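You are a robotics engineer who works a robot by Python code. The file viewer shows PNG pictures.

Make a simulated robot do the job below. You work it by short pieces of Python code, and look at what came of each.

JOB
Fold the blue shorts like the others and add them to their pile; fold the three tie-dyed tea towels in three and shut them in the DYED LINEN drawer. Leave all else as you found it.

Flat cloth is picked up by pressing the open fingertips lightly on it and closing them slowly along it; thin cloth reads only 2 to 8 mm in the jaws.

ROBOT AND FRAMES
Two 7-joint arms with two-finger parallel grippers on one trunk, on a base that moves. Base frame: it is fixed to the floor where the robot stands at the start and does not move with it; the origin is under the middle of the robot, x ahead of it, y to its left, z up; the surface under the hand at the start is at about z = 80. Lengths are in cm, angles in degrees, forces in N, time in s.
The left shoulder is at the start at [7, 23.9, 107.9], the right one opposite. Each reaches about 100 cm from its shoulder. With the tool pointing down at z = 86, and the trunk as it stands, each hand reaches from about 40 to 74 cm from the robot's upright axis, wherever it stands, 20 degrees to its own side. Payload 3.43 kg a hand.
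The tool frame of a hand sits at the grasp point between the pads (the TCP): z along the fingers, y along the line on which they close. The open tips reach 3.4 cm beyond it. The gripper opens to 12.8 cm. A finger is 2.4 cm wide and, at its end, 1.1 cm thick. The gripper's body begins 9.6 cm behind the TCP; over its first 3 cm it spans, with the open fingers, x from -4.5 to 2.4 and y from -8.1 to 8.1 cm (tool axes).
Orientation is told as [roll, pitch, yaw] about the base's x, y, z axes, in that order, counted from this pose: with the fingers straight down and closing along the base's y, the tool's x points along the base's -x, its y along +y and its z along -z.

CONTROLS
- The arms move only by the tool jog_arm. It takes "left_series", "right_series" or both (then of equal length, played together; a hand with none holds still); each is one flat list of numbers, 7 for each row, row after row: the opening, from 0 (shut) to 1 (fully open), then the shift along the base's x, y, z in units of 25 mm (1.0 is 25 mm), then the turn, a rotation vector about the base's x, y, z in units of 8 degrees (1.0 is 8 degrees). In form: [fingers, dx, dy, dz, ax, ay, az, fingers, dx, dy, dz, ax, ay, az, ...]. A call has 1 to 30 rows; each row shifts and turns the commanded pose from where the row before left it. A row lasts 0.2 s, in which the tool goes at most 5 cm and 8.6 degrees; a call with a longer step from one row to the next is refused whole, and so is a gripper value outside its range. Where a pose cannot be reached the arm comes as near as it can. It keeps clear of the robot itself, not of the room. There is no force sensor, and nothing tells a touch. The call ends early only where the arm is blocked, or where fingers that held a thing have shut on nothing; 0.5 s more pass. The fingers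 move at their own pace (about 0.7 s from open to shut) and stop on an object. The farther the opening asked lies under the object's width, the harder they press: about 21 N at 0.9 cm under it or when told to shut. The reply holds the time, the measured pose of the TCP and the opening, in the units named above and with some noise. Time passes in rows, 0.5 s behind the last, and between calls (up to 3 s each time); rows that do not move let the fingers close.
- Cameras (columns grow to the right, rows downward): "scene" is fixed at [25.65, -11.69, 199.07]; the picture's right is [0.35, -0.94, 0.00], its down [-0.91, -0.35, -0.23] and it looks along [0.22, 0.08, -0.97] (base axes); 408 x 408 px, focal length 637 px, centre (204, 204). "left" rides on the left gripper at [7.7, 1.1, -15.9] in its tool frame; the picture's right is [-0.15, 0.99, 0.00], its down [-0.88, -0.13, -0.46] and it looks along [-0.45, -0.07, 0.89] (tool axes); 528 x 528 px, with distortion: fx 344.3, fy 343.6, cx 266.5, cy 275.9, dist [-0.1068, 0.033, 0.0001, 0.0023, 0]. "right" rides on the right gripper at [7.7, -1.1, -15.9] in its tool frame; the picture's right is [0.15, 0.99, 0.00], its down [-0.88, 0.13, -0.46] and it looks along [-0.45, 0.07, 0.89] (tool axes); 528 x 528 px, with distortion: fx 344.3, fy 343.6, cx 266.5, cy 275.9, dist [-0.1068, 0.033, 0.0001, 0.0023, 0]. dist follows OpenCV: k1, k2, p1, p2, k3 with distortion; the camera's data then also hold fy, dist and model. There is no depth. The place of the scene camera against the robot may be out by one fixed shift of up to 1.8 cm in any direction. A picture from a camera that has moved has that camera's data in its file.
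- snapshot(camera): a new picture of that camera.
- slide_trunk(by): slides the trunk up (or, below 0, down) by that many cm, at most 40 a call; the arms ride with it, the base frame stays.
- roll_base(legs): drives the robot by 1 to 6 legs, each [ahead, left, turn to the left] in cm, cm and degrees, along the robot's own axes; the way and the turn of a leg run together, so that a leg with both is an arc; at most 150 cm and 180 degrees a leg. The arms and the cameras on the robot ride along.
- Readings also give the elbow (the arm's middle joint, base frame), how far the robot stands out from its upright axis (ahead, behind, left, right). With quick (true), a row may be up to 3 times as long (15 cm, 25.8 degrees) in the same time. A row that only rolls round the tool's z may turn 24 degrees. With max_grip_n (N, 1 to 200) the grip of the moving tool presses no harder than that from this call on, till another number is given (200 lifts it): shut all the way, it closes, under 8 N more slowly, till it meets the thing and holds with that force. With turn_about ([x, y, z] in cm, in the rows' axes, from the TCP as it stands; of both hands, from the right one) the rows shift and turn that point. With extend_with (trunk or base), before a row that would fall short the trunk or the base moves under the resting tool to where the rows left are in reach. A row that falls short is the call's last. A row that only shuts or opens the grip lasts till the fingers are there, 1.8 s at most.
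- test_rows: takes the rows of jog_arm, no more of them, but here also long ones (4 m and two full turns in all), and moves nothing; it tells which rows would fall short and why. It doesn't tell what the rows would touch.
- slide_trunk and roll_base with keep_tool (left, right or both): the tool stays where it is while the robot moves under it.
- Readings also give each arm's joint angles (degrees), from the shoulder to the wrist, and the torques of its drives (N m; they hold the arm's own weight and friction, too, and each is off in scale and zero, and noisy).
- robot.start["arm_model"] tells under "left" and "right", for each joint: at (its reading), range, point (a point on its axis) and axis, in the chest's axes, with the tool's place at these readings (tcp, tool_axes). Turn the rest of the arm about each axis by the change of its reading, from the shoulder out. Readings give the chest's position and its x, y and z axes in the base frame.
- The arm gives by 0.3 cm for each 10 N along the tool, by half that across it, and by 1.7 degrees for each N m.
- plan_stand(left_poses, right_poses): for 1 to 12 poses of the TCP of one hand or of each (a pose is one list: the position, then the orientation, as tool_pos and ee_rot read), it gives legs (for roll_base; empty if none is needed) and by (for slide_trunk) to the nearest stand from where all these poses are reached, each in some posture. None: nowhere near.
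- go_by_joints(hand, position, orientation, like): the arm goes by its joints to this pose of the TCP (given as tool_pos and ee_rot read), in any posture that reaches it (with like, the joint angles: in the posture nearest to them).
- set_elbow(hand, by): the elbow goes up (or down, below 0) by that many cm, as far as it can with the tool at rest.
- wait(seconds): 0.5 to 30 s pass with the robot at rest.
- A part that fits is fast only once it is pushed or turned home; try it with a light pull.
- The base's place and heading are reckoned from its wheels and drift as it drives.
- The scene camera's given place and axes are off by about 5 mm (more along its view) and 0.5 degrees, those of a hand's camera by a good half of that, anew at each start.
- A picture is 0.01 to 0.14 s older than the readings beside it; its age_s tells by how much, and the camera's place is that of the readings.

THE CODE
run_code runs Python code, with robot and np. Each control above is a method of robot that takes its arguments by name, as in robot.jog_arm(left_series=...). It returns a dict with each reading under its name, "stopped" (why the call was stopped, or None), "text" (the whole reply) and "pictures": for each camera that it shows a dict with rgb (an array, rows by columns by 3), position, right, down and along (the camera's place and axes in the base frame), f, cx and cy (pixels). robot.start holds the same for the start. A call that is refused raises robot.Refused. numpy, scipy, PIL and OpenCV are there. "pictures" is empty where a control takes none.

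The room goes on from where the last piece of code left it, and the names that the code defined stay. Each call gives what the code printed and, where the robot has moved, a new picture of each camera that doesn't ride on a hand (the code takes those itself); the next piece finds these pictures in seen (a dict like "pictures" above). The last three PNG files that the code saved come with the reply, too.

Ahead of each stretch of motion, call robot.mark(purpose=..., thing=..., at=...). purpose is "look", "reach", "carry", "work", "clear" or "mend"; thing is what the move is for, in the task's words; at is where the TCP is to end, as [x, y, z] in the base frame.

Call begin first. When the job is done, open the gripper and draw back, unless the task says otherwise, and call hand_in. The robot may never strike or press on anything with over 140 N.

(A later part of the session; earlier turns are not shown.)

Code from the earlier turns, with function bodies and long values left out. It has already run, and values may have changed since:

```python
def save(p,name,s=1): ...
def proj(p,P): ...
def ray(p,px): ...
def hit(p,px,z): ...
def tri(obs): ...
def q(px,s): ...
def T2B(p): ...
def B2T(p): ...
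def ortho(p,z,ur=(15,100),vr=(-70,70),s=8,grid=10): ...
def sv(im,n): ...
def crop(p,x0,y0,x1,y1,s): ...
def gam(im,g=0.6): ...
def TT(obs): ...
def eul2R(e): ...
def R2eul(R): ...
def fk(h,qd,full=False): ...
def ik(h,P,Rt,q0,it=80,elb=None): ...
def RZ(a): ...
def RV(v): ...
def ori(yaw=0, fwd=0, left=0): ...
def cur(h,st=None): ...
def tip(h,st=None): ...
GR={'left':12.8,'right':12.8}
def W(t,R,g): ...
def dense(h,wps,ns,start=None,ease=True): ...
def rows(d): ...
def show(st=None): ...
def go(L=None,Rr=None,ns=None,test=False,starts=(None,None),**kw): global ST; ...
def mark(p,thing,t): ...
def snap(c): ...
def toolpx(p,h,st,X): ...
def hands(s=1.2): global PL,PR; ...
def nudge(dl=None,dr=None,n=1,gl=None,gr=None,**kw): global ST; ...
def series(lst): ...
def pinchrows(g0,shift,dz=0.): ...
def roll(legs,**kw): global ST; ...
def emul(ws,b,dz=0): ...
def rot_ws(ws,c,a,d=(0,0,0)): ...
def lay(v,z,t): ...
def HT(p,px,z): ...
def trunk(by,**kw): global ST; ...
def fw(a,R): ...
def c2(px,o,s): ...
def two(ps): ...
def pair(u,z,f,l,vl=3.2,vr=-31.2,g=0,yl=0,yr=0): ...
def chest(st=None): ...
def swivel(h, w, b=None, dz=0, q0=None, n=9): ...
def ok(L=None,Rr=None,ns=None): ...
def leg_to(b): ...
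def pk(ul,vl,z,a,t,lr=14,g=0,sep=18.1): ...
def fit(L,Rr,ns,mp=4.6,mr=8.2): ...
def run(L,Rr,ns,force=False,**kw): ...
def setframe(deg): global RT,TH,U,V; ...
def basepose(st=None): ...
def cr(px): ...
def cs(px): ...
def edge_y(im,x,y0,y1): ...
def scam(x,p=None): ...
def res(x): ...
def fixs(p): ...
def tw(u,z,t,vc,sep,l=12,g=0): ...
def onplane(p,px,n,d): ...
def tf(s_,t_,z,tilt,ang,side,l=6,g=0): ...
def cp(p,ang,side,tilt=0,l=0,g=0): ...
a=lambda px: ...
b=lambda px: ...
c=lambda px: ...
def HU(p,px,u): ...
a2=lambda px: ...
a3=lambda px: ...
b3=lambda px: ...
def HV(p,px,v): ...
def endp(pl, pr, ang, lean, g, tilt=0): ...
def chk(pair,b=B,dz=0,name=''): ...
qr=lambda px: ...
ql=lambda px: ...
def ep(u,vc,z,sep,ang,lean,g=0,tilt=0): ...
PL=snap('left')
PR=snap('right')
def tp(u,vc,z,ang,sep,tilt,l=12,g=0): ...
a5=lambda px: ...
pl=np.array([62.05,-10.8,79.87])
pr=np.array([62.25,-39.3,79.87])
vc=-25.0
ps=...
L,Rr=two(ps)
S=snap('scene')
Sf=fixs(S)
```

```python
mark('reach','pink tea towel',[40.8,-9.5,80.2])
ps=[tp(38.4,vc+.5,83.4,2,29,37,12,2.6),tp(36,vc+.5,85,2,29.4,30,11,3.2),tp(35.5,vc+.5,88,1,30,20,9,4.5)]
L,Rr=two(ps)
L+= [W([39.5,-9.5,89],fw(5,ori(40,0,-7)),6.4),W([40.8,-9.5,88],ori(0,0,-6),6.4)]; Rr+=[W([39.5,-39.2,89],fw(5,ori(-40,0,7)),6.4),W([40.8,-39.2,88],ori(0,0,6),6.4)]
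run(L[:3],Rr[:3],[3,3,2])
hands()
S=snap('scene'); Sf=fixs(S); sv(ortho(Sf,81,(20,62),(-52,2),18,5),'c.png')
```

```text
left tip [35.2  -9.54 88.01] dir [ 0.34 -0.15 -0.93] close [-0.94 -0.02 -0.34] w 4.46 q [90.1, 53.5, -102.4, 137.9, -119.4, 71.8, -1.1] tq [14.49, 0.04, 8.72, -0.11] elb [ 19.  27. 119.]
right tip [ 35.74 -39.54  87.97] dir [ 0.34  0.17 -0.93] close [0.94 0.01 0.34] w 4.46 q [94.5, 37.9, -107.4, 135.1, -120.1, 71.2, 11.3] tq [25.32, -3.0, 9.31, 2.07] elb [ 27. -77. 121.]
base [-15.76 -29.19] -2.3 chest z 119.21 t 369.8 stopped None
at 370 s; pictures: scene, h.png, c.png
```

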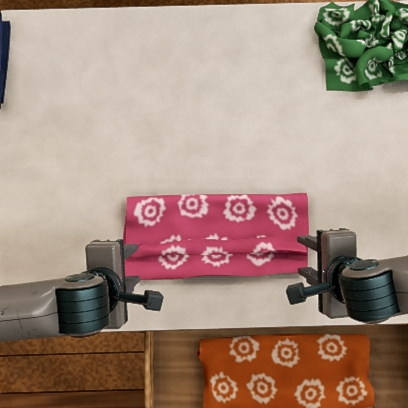

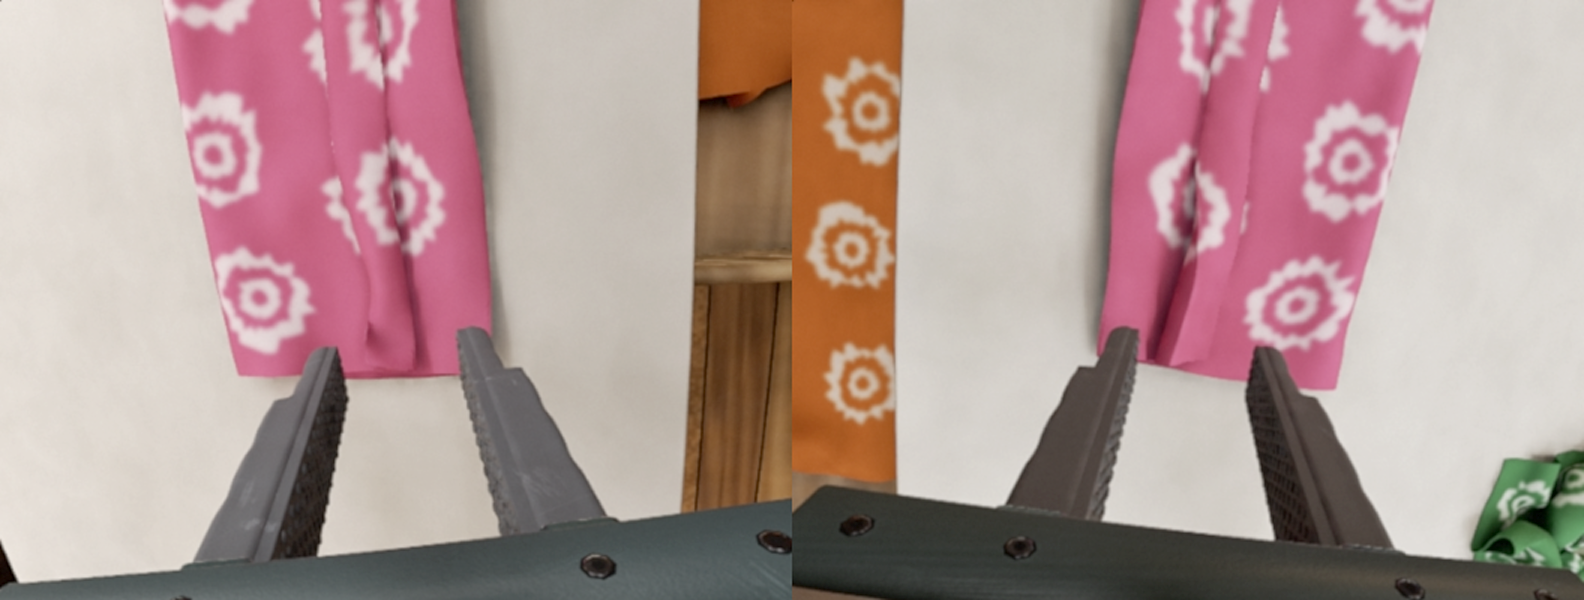

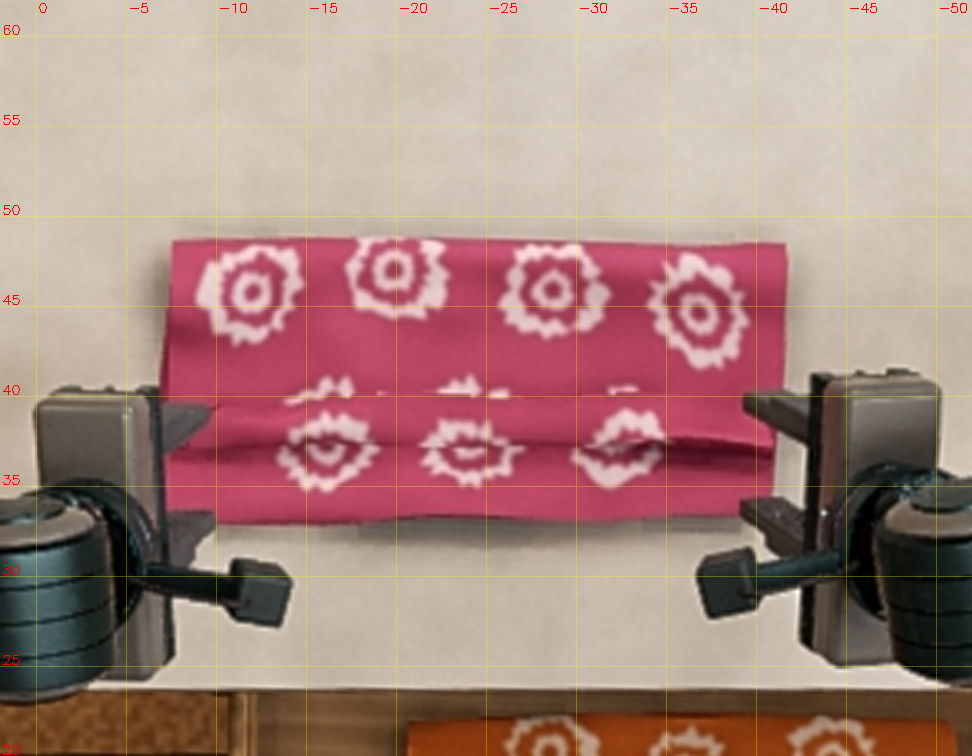

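```python
sv(gam(crop(PL,140,60,350,270,5),.75),'a.png'); sv(gam(crop(PR,180,60,390,270,5),.75),'b.png'); sv(gam(crop(S,115,185,320,290,7),.8),'c.png')
print(B2T(PL['position']),B2T(PR['position']),B2T(Sf['position']))
```

```text
[ 27.20720016 -14.24113968 106.6       ] [ 27.63476656 -35.1236057  106.66      ] [ 19.28416478 -21.62205321 198.06447778]
at 370 s; pictures: a.png, b.png, c.png
```

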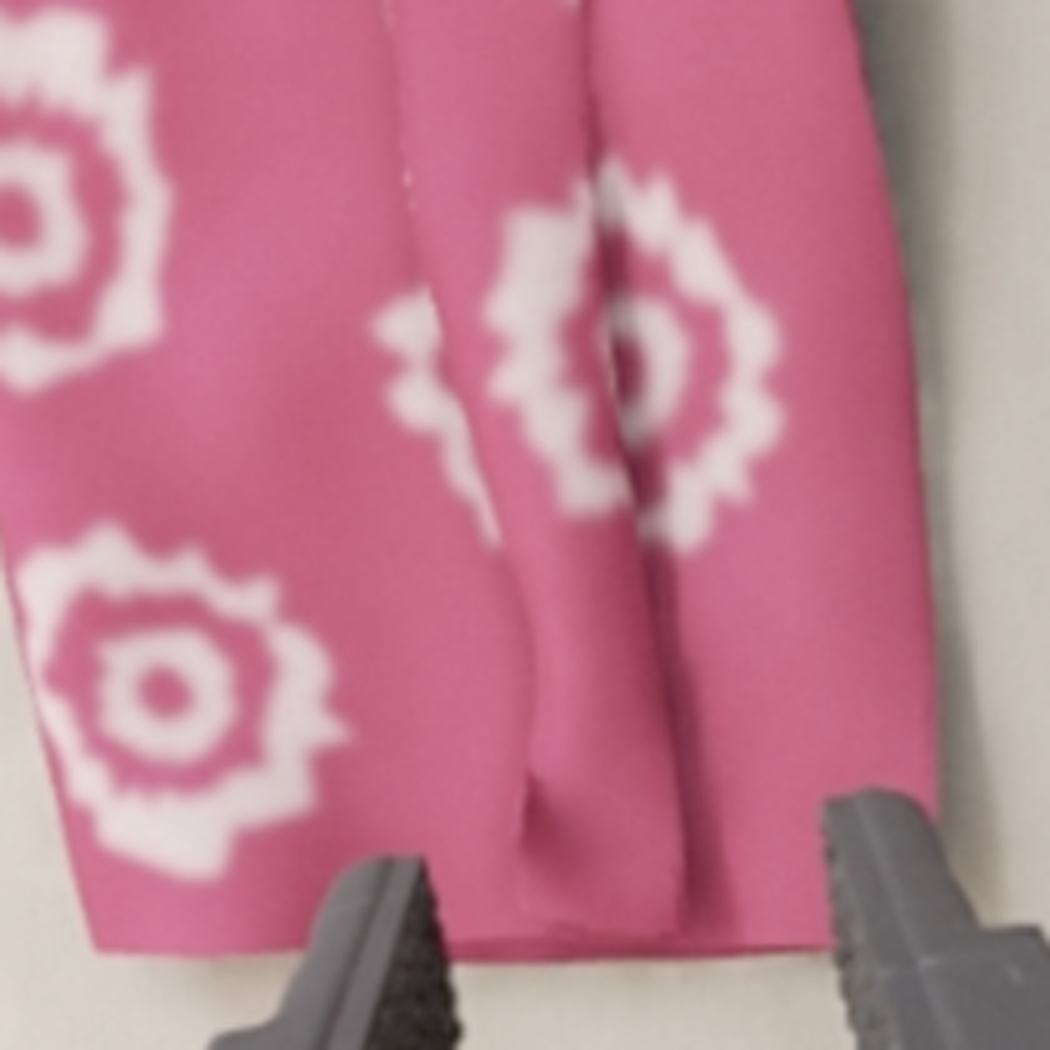

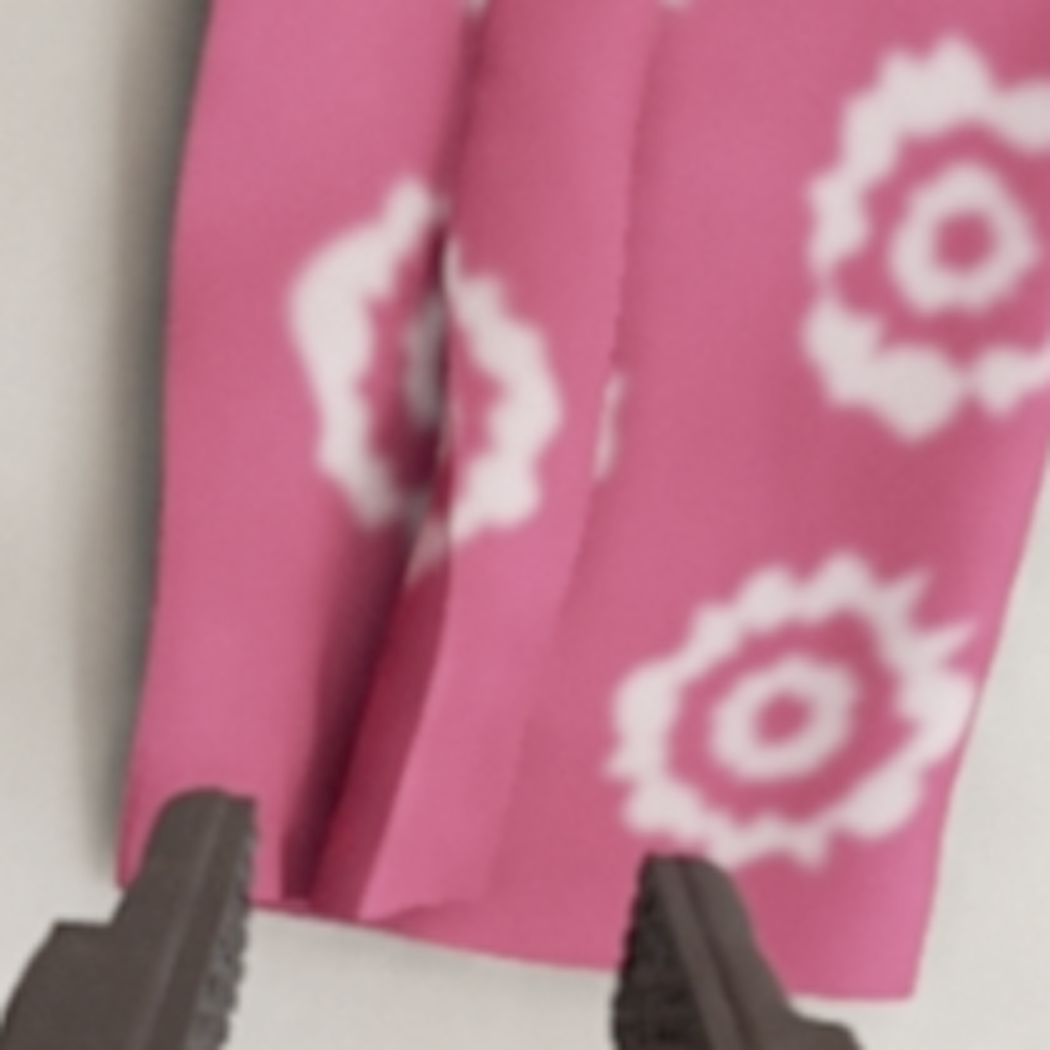

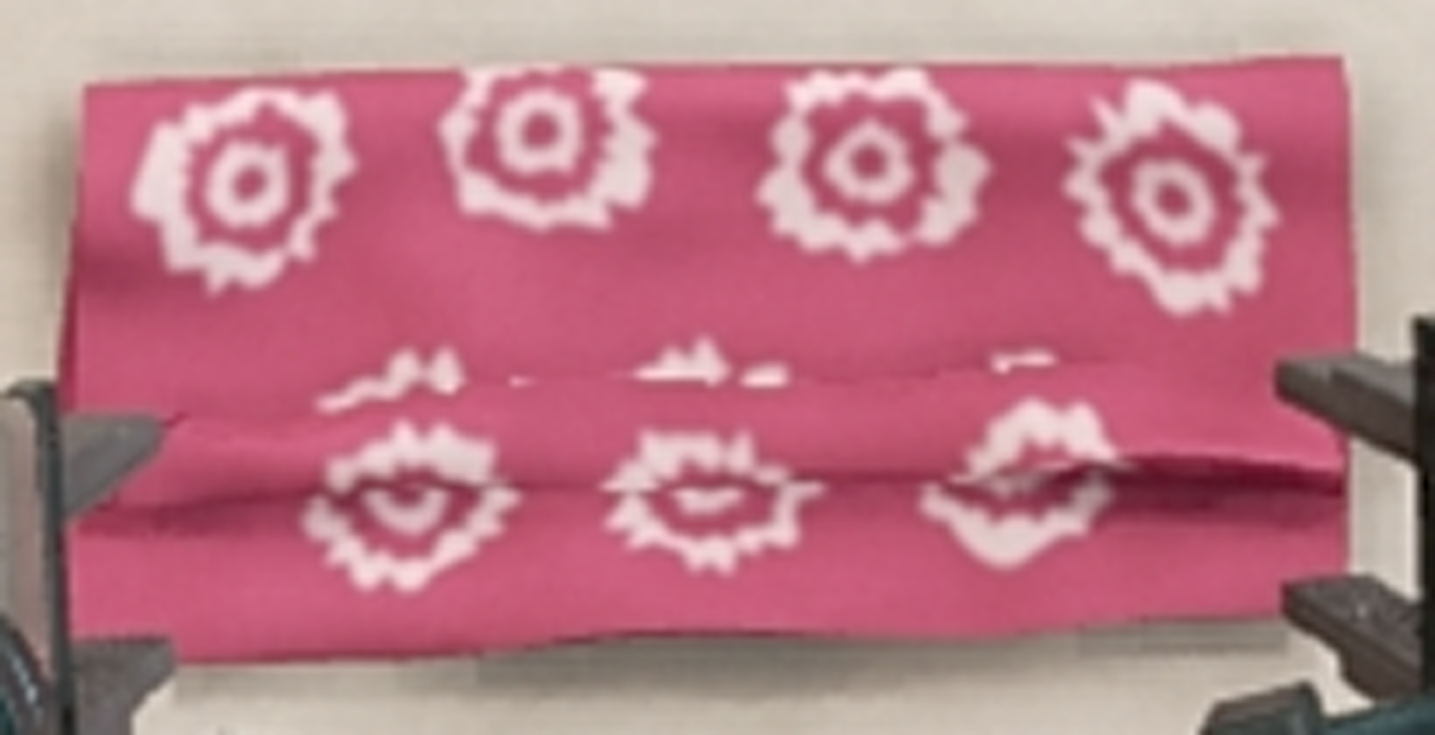

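```python
al=lambda px:c2(px,(140,60),5); ar=lambda px:c2(px,(180,60),5); asx=lambda px:c2(px,(115,185),7)
for z in (81.1,81.6):
    print(z,'L edge',[HT(PL,al(p),z) for p in[(400,100),(440,330),(500,540)]],'fold',HT(PL,al((612,330)),z))
    print(z,'R edge',[HT(PR,ar(p),z) for p in[(640,150),(600,420),(560,620)]],'fold',HT(PR,ar((450,420)),z))
print(TT([(PL,al((163,693))),(Sf,asx((245,185)))]),TT([(PR,ar((785,716))),(Sf,asx((1175,201)))]),TT([(PR,ar((965,238))),(Sf,asx((870,162)))]))
print(TT([(PL,al((372,328))),(Sf,asx((447,350)))]))
```

```text
81.1 L edge [array([ 40.1, -20.9,  81.1]), array([ 40. , -17.5,  81.1]), array([ 39.5, -14.2,  81.1])] fold [ 37.1 -17.   81.1]
81.1 R edge [array([ 39.9, -28.8,  81.1]), array([ 40.1, -32.8,  81.1]), array([ 40. , -35.9,  81.1])] fold [ 37.6 -33.2  81.1]
81.6 L edge [array([ 39.8, -20.7,  81.6]), array([ 39.7, -17.4,  81.6]), array([ 39.2, -14.2,  81.6])] fold [ 37.  -17.   81.6]
81.6 R edge [array([ 39.7, -28.9,  81.6]), array([ 39.8, -32.8,  81.6]), array([ 39.7, -35.9,  81.6])] fold [ 37.4 -33.3  81.6]
(array([ 45.36, -12.29,  82.62]), array([0.26, 0.26])) (array([ 44.61, -36.89,  81.01]), array([0.02, 0.02])) (array([ 45.83, -28.73,  81.45]), array([0.04, 0.04]))
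(array([ 40.84, -17.44,  81.86]), array([0.18, 0.18]))
at 370 s; pictures: none, as the robot has not moved
```

```python
mark('mend','pink tea towel',[37,-16,81])
def st(g,z,t,uf=40.95,l=10): return tp(uf-g/2,-24.7,z,.7,17.6,t,l,g)
L,Rr=two([tp(39.6,-24.7,85,.7,19.5,2,10,1.6),st(1.4,82.2,-6),st(1.4,81.0,-6),st(3.0,81.0,-4),st(5,81.0,-2.5),st(8,80.97,-1)])
run(L,Rr,[4,2,2,3,3,4])
hands()
S=snap('scene'); sv(gam(crop(S,115,185,320,290,7),.8),'c.png')
```

```text
left tip [ 36.85 -15.89  80.94] dir [-0.01 -0.18 -0.98] close [-1.   -0.01  0.01] w 7.97 q [86.2, 39.9, -103.8, 115.5, -97.0, 66.9, -13.4] tq [19.07, 0.96, 10.04, 0.19] elb [ 26.  20. 116.]
right tip [ 37.05 -33.46  81.  ] dir [-0.02  0.16 -0.99] close [ 1.    0.02 -0.02] w 7.99 q [89.4, 27.1, -107.6, 111.1, -95.3, 64.1, -6.2] tq [27.44, -1.74, 9.88, 1.34] elb [ 31. -70. 118.]
base [-15.76 -29.19] -2.3 chest z 119.19 t 374.1 stopped None
at 374 s; pictures: scene, h.png, c.png
```

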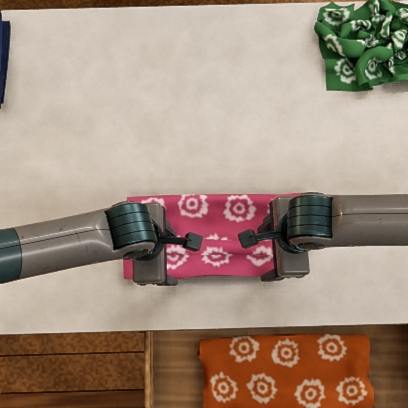

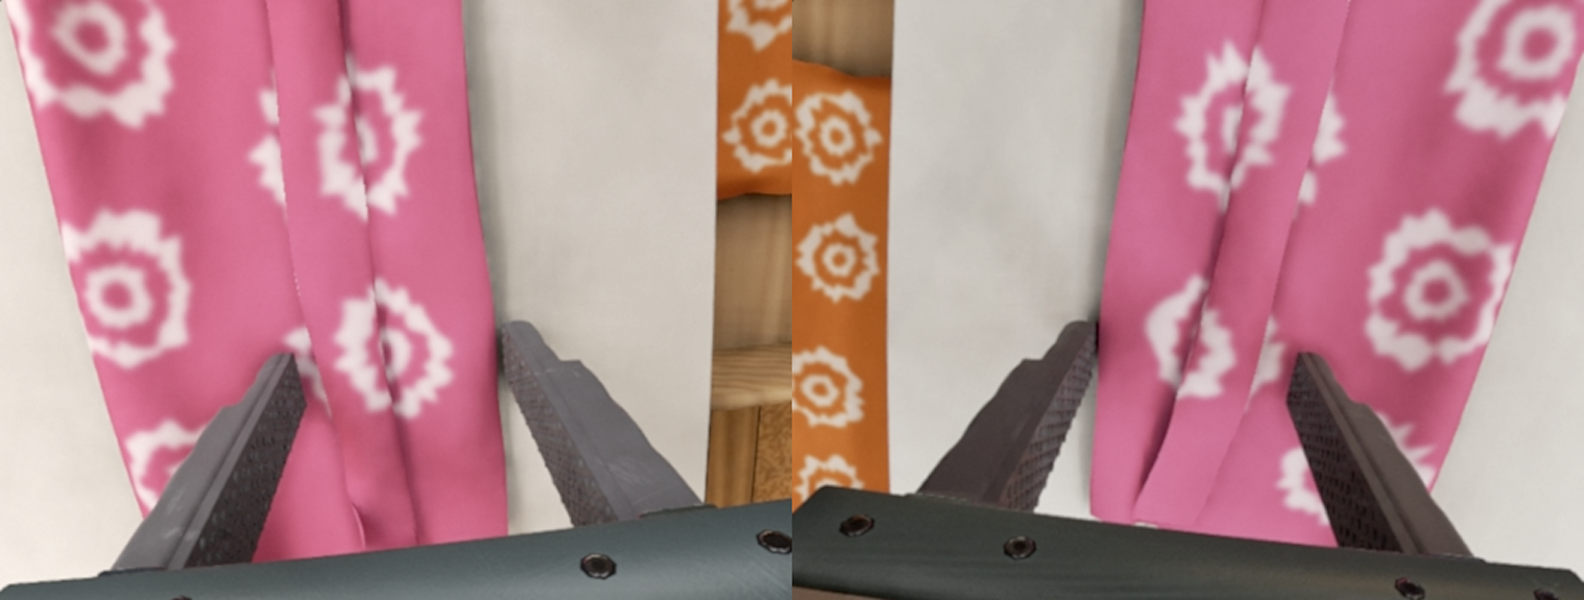

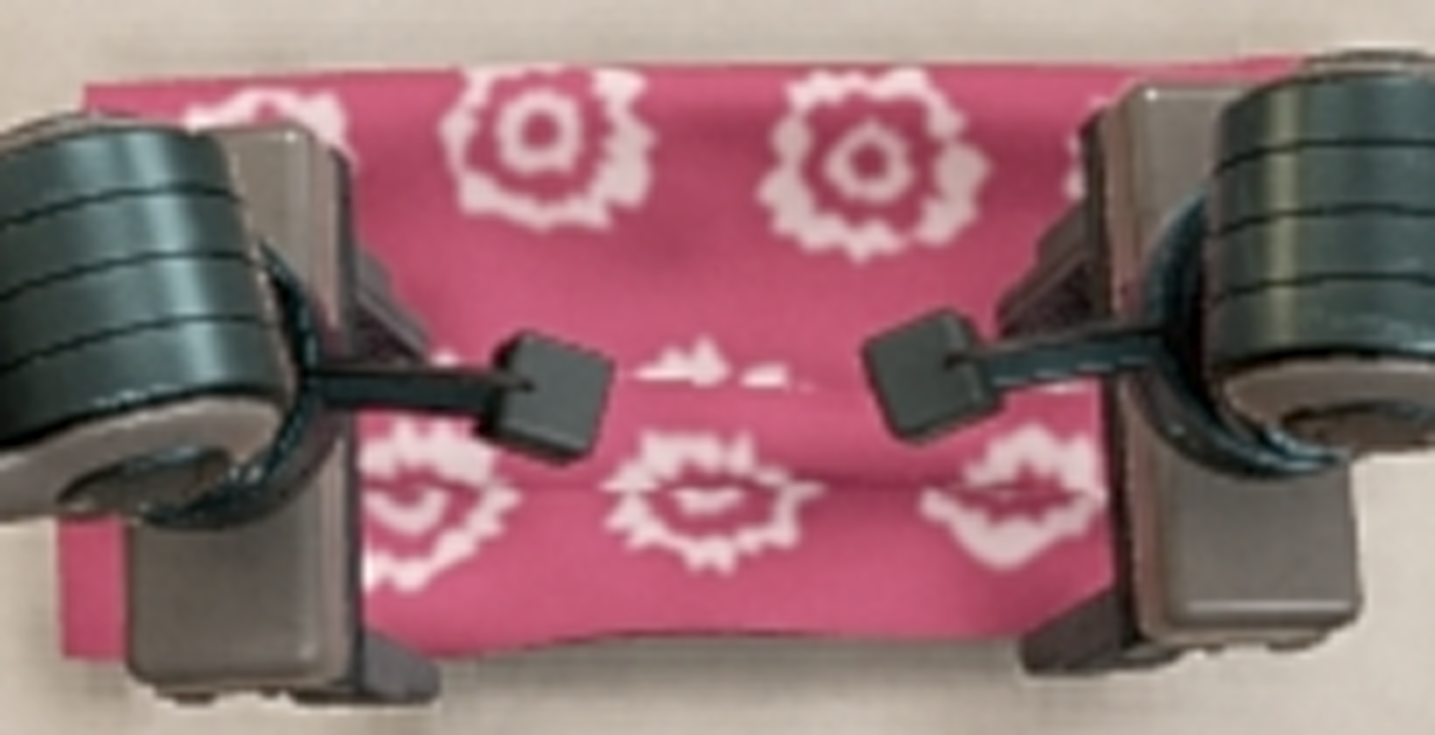

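```python
def st(g,z,t,uf=42.3,l=9): return tp(uf-g/2,-24.7,z,.7,18.2,t,l,g)
L,Rr=two([tp(38.3,-24.7,82.8,.7,17.8,-1,10,6.5),st(1.8,82.6,-1),st(1.3,81.4,-1),st(1.3,80.45,-1),st(3.2,80.45,-1.5),st(6,80.45,-1),st(9.5,80.45,-.5)])
run(L,Rr,[2,4,2,2,4,5,5])
hands()
S=snap('scene'); sv(gam(crop(S,115,185,320,290,7),.8),'c.png')
```

```text
left tip [ 37.43 -15.59  80.54] dir [-0.01 -0.15 -0.99] close [-1.   -0.01  0.01] w 9.52 q [86.3, 39.1, -104.4, 114.1, -96.9, 67.5, -14.0] tq [18.13, 1.44, 8.76, -0.16] elb [ 26.  19. 116.]
right tip [ 37.63 -33.8   80.46] dir [-0.01  0.16 -0.99] close [ 1.    0.01 -0.01] w 9.49 q [88.9, 27.2, -107.8, 110.4, -96.2, 64.1, -6.4] tq [25.65, -1.21, 9.25, 1.78] elb [ 31. -70. 118.]
base [-15.74 -29.18] -2.3 chest z 119.17 t 379.7 stopped None
at 380 s; pictures: scene, h.png, c.png
```

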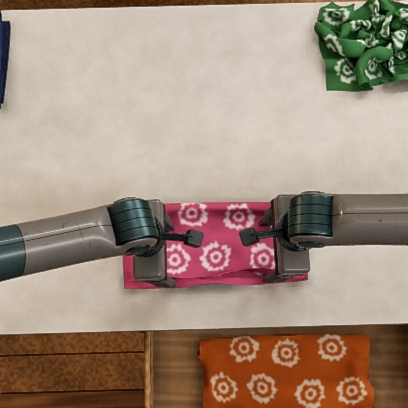

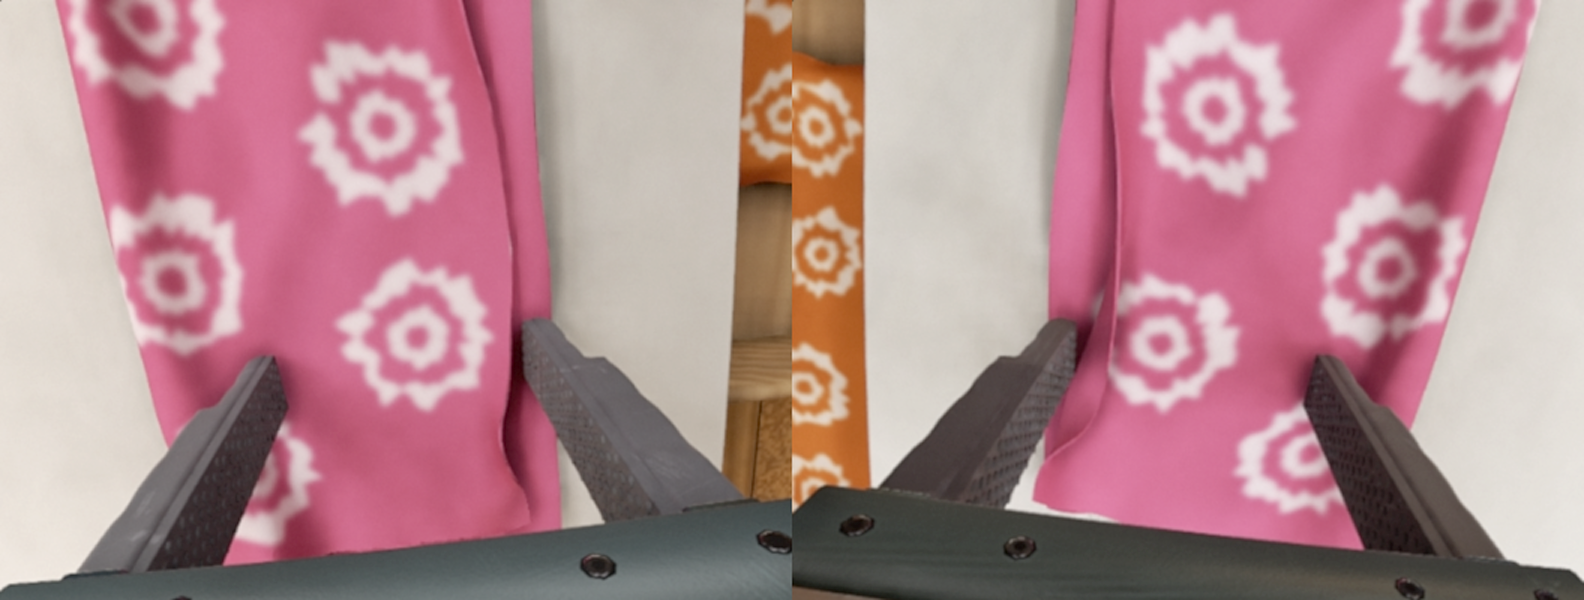

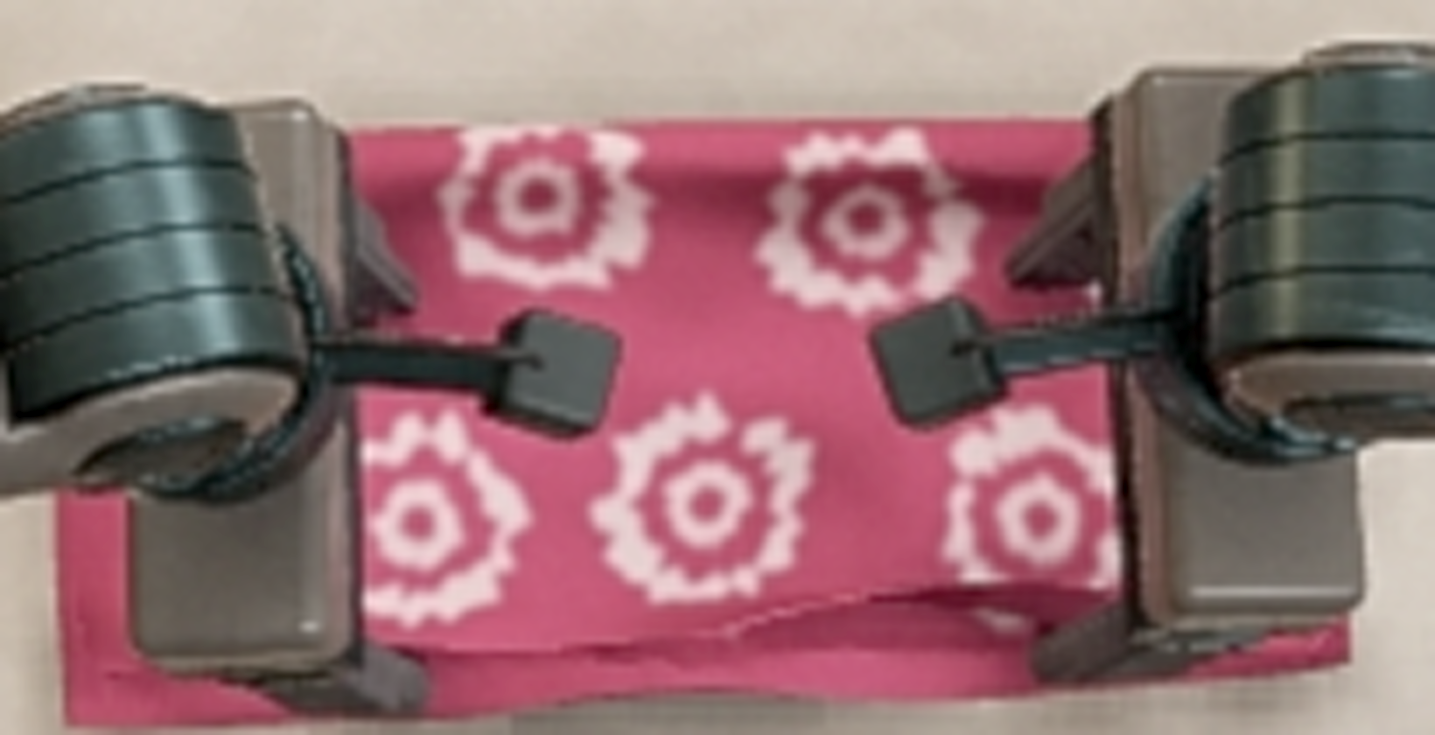

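```python
mark('reach','pink tea towel',[39.3,-9.5,80.2])
L=[tp(37.6,-24.7,84,.7,19.5,0,9,9)[0],W([38.6,-11.5,87],ori(42,0,-7),7.3),W([39.3,-9.5,85.5],ori(0,0,-5),6.4)]
Rr=[tp(37.6,-24.7,84,.7,19.5,0,9,9)[1],W([38.6,-37.5,87],ori(-42,0,7),7.3),W([39.3,-39,85.5],ori(0,0,5),6.4)]
run(L,Rr,[2,6,6])
hands()
S=snap('scene'); Sf=fixs(S); sv(ortho(Sf,81,(20,62),(-52,2),18,5),'c.png')
```

```text
left tip [39.26 -9.49 85.48] dir [ 0.   -0.09 -1.  ] close [-0.    1.   -0.09] w 6.43 q [92.8, 44.4, -104.2, 114.1, -91.7, 73.1, -110.8] tq [18.45, 0.04, 9.65, -0.28] elb [ 24.  23. 120.]
right tip [ 39.22 -39.04  85.45] dir [-0.    0.09 -1.  ] close [0.   1.   0.09] w 6.39 q [94.8, 31.7, -106.7, 111.6, -90.5, 70.3, -100.4] tq [27.02, -3.07, 10.71, -0.33] elb [ 30. -73. 121.]
base [-15.76 -29.19] -2.3 chest z 118.95 t 383.1 stopped None
at 383 s; pictures: scene, h.png, c.png
```

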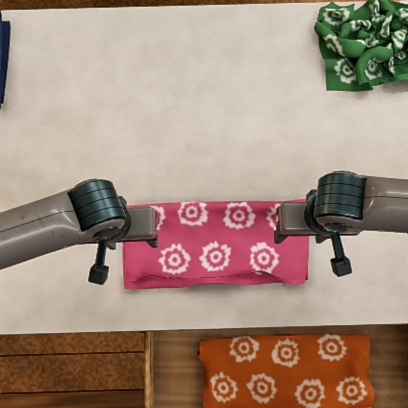

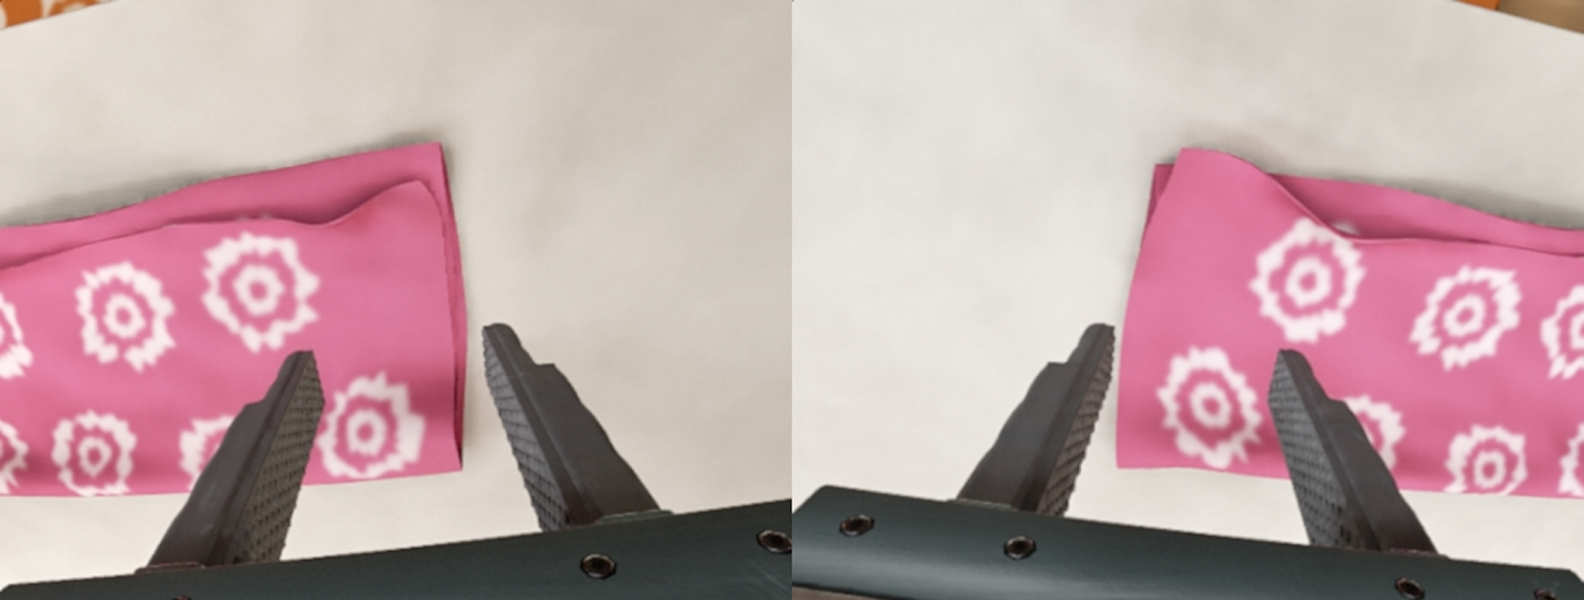

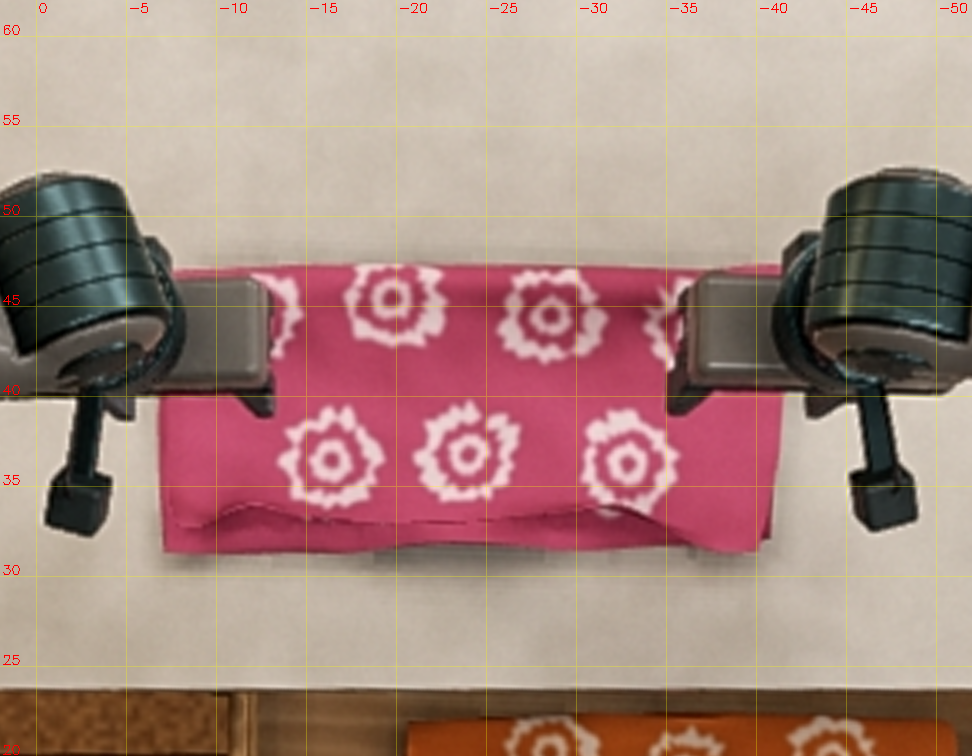

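```python
print([HT(PL,ql(p),80.6) for p in[(441,143),(466,300),(467,345),(461,470)]])
print([HT(PR,qr(p),80.6) for p in[(1156,164),(1127,290),(1120,340),(1117,467)]])
```

```text
[array([31.2, -7. , 80.6]), array([38.1, -6.6, 80.6]), array([40.3, -6.7, 80.6]), array([47.6, -7.7, 80.6])]
[array([ 32. , -41.2,  80.6]), array([ 37.6, -41.9,  80.6]), array([ 40.1, -42. ,  80.6]), array([ 47.4, -41.5,  80.6])]
at 383 s; pictures: none, as the robot has not moved
```

```python
ax=np.array([0,1.,0])
pl=np.array([39.4,-6.65,80.08])-2.4*ax; pr=np.array([39.7,-42.0,80.08])+2.4*ax
L,Rr=two([endp(pl+[0,0,1.8],pr+[0,0,1.8],0,4.5,6.4),endp(pl,pr,0,4.5,6.4)])
if run(L,Rr,[3,3]):
    ST=robot.jog_arm(left_series=series(pinchrows(6.4,-2.7*ax)),right_series=series(pinchrows(6.4,2.7*ax))); GR.update(left=0,right=0); show()
hands()
```

```text
left tip [39.38 -9.06 80.35] dir [ 0.   -0.08 -1.  ] close [-0.    1.   -0.08] w 6.43 q [87.7, 43.5, -106.2, 111.6, -97.0, 70.0, -110.9] tq [16.11, 0.47, 7.71, -0.66] elb [ 25.  22. 117.]
right tip [ 39.73 -39.62  80.3 ] dir [ 0.    0.08 -1.  ] close [0.   1.   0.08] w 6.39 q [90.3, 30.9, -109.6, 108.8, -95.7, 67.1, -100.9] tq [25.19, -2.3, 8.92, 0.62] elb [ 30. -72. 118.]
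base [-15.76 -29.19] -2.3 chest z 119.32 t 384.7 stopped None
left tip [ 39.36 -11.73  80.23] dir [ 0.   -0.08 -1.  ] close [-0.    1.   -0.08] w 0.92 q [87.2, 40.4, -105.6, 111.4, -97.5, 70.2, -108.1] tq [16.7, 0.4, 8.49, -0.22] elb [ 26.  20. 117.]
right tip [ 39.72 -36.97  80.3 ] dir [-0.    0.08 -1.  ] close [-0.    1.    0.08] w 0.83 q [89.8, 27.7, -108.8, 107.4, -95.4, 67.4, -99.2] tq [25.18, -2.45, 9.25, 0.66] elb [ 31. -70. 118.]
base [-15.75 -29.19] -2.3 chest z 119.29 t 387.3 stopped None
at 387 s; pictures: scene, h.png
```

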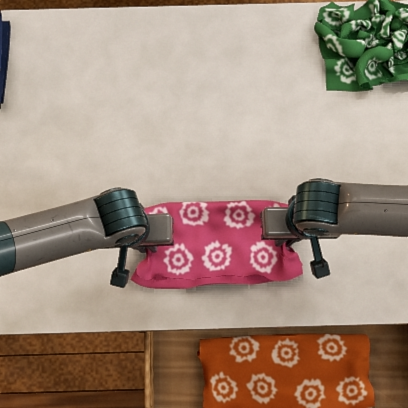

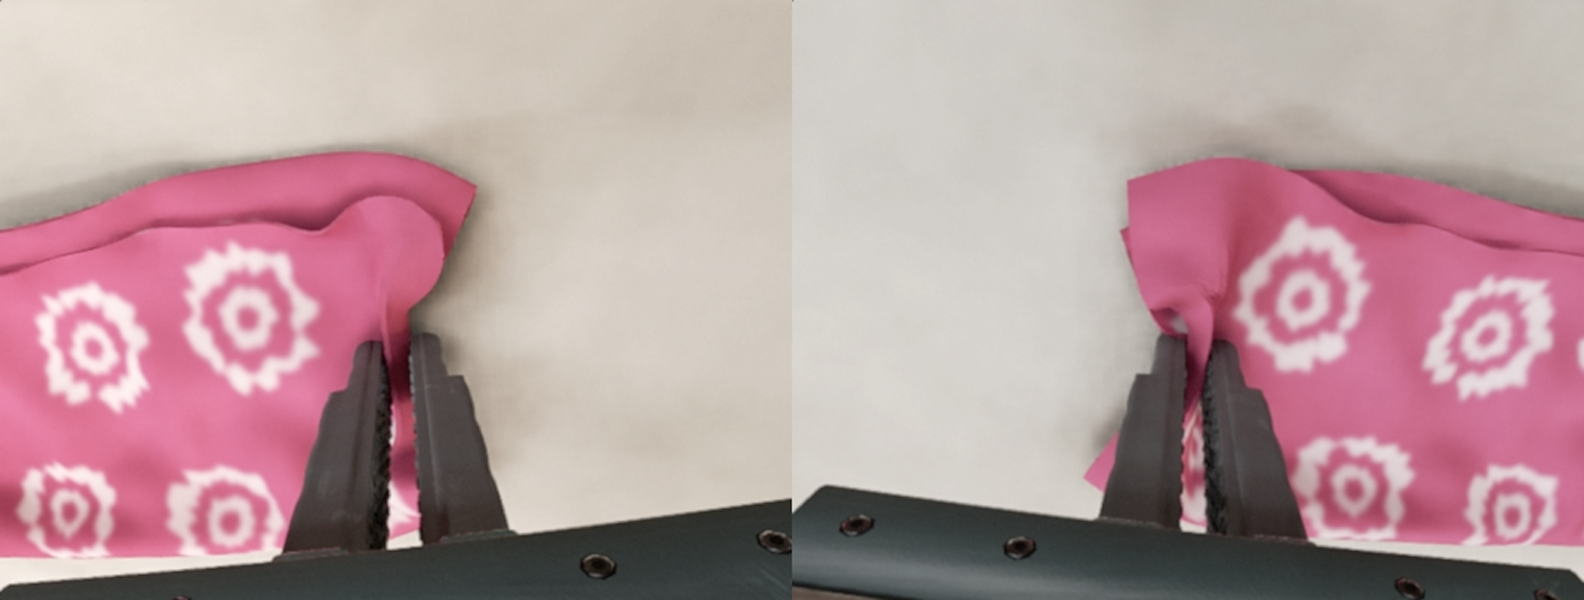

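```python
mark('carry','pink tea towel',[15.2,-24.5,68.3])
trunk(10)
if min(ST['left_gripper_width'],ST['right_gripper_width'])>.4:
    L,Rr=two([ep(28,-27,88.5,25.7,0,12,0,-3),ep(18,-33,84.5,25.8,0,15,0,-9),ep(15.5,-37,78.5,25.8,0,15,0,-5),ep(15.2,-37.3,71.5,25.8,0,15,0,0)])
    run(L,Rr,[5,4,3,4])
hands()
```

```text
left tip [ 39.39 -11.73  89.97] dir [ 0.   -0.08 -1.  ] close [-0.    1.   -0.08] w 0.88 q [87.8, 40.3, -106.5, 111.5, -97.2, 69.5, -107.8] tq [19.83, 1.12, 9.99, 0.09] elb [ 26.  20. 127.]
right tip [ 39.86 -36.93  90.05] dir [-0.    0.08 -1.  ] close [0.   1.   0.08] w 0.79 q [90.4, 27.5, -109.7, 107.4, -95.1, 66.5, -99.1] tq [29.64, -1.6, 11.31, 1.01] elb [ 31. -70. 128.]
base [-15.76 -29.19] -2.3 chest z 129.17 t 389.1 stopped None
left tip [ 15.15 -24.5   71.63] dir [-0.01 -0.25 -0.97] close [ 0.    0.97 -0.25] w 0.86 q [56.4, 30.7, -114.1, 126.5, -143.4, 64.5, -71.5] tq [13.32, 3.1, 6.62, 4.98] elb [ 23.  14. 107.]
right tip [ 15.1  -50.28  71.54] dir [ 0.    0.26 -0.97] close [-0.01  0.97  0.26] w 0.77 q [60.4, 54.9, -120.9, 129.9, -144.8, 49.9, -86.3] tq [14.75, 5.96, 5.83, 6.76] elb [ 14. -87. 114.]
base [-15.76 -29.19] -2.3 chest z 129.21 t 393.3 stopped None
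at 393 s; pictures: scene, h.png
```

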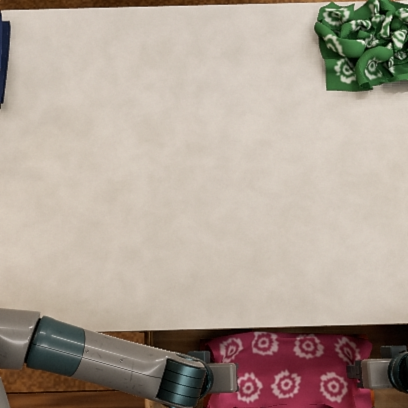

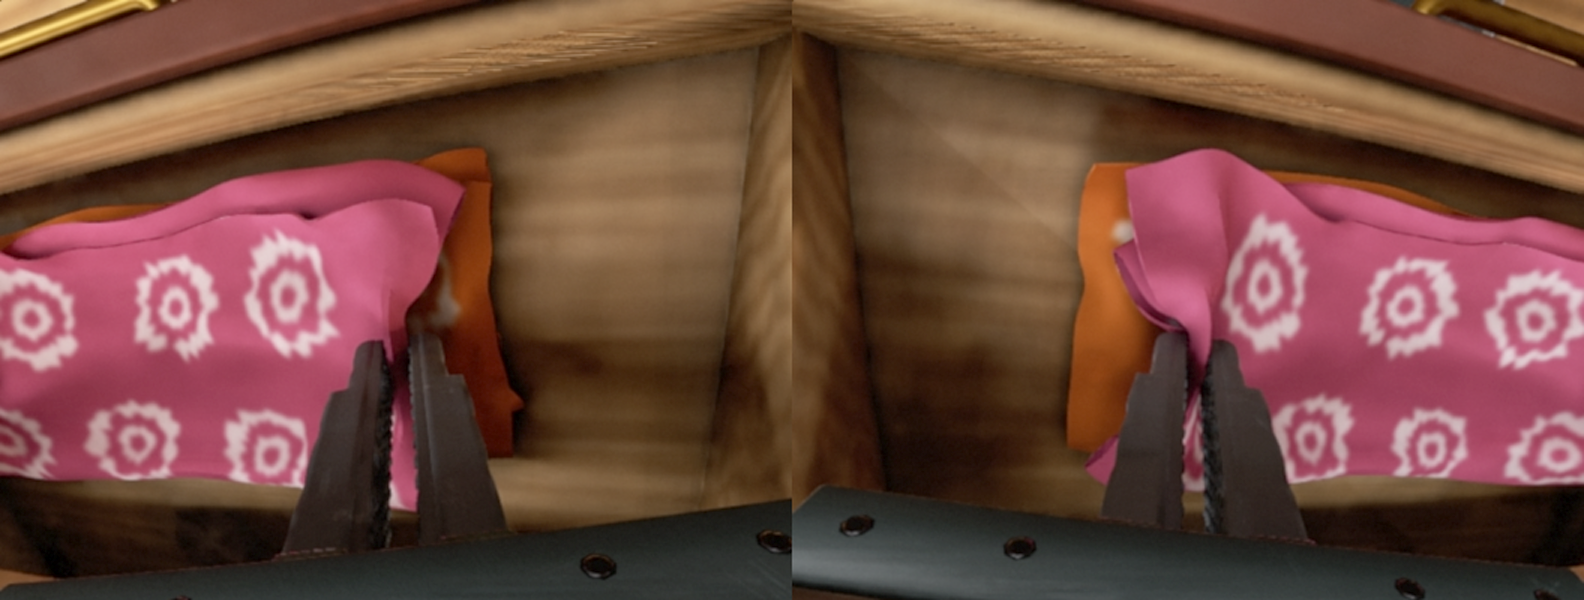

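```python
L,Rr=two([ep(14.9,-37.3,68.2,25.9,0,11),ep(14.9,-37.3,68.4,27.3,0,9,2.3),ep(14.9,-37.3,68.6,31.2,0,5,5.8)])
run(L,Rr,[4,3,4])
hands()
```

```text
left tip [ 14.91 -21.63  68.58] dir [ 0.   -0.09 -1.  ] close [ 0.    1.   -0.09] w 5.81 q [55.4, 27.5, -116.1, 122.9, -142.2, 72.0, -70.5] tq [13.32, 1.87, 6.26, 4.43] elb [ 23.  12. 106.]
right tip [ 14.96 -52.82  68.61] dir [-0.    0.09 -1.  ] close [0.   1.   0.09] w 5.78 q [58.4, 50.7, -121.0, 127.1, -145.5, 59.5, -83.7] tq [15.49, 4.36, 6.26, 5.95] elb [ 16. -85. 112.]
base [-15.76 -29.19] -2.3 chest z 129.21 t 396.7 stopped None
at 397 s; pictures: scene, h.png
```

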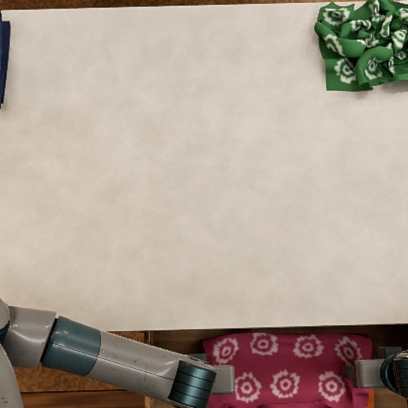

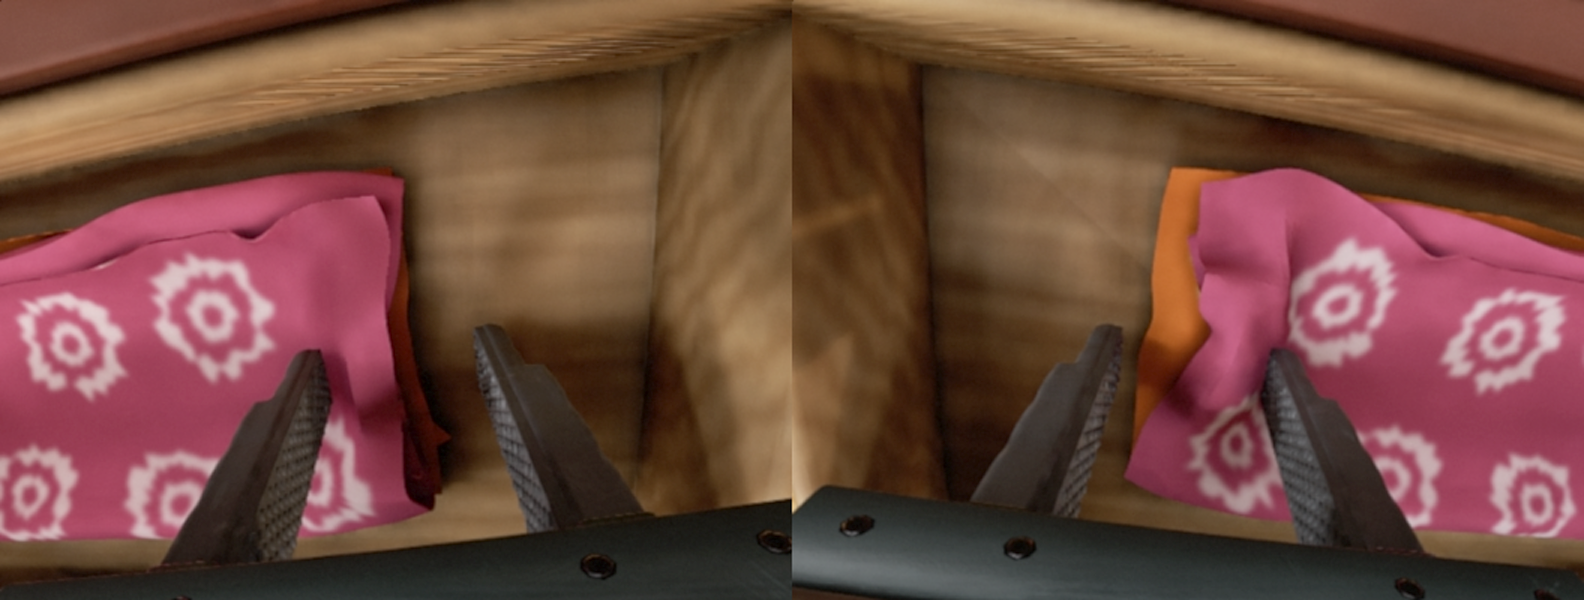

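```python
mark('clear','pink tea towel',[15.4,-20,78])
L,Rr=two([ep(14.9,-37.3,68.0,32,0,5,5.0),ep(14.9,-37.3,67.9,35.6,0,5,2.6),ep(14.9,-37.3,70.5,36.4,0,5,2.6),ep(15.4,-37.3,78,35,0,4,3.3,-6)])
run(L,Rr,[2,4,2,3])
hands()
S=snap('scene'); Sf=fixs(S); sv(ortho(Sf,81.5,(62,92),(-65,-38),30,5),'c.png')
```

```text
left tip [ 15.39 -19.74  78.04] dir [-0.1  -0.07 -0.99] close [-0.01  1.   -0.07] w 3.35 q [66.0, 30.9, -112.1, 132.4, -124.8, 75.1, -71.9] tq [14.93, 2.12, 6.64, 3.61] elb [ 26.  14. 112.]
right tip [ 15.38 -54.82  78.04] dir [-0.1   0.06 -0.99] close [0.01 1.   0.06] w 3.33 q [72.9, 55.7, -122.0, 136.0, -126.4, 64.2, -89.9] tq [16.87, 1.87, 6.4, 4.88] elb [ 17. -87. 120.]
base [-15.76 -29.19] -2.3 chest z 129.08 t 399.7 stopped None
at 400 s; pictures: scene, h.png, c.png
```

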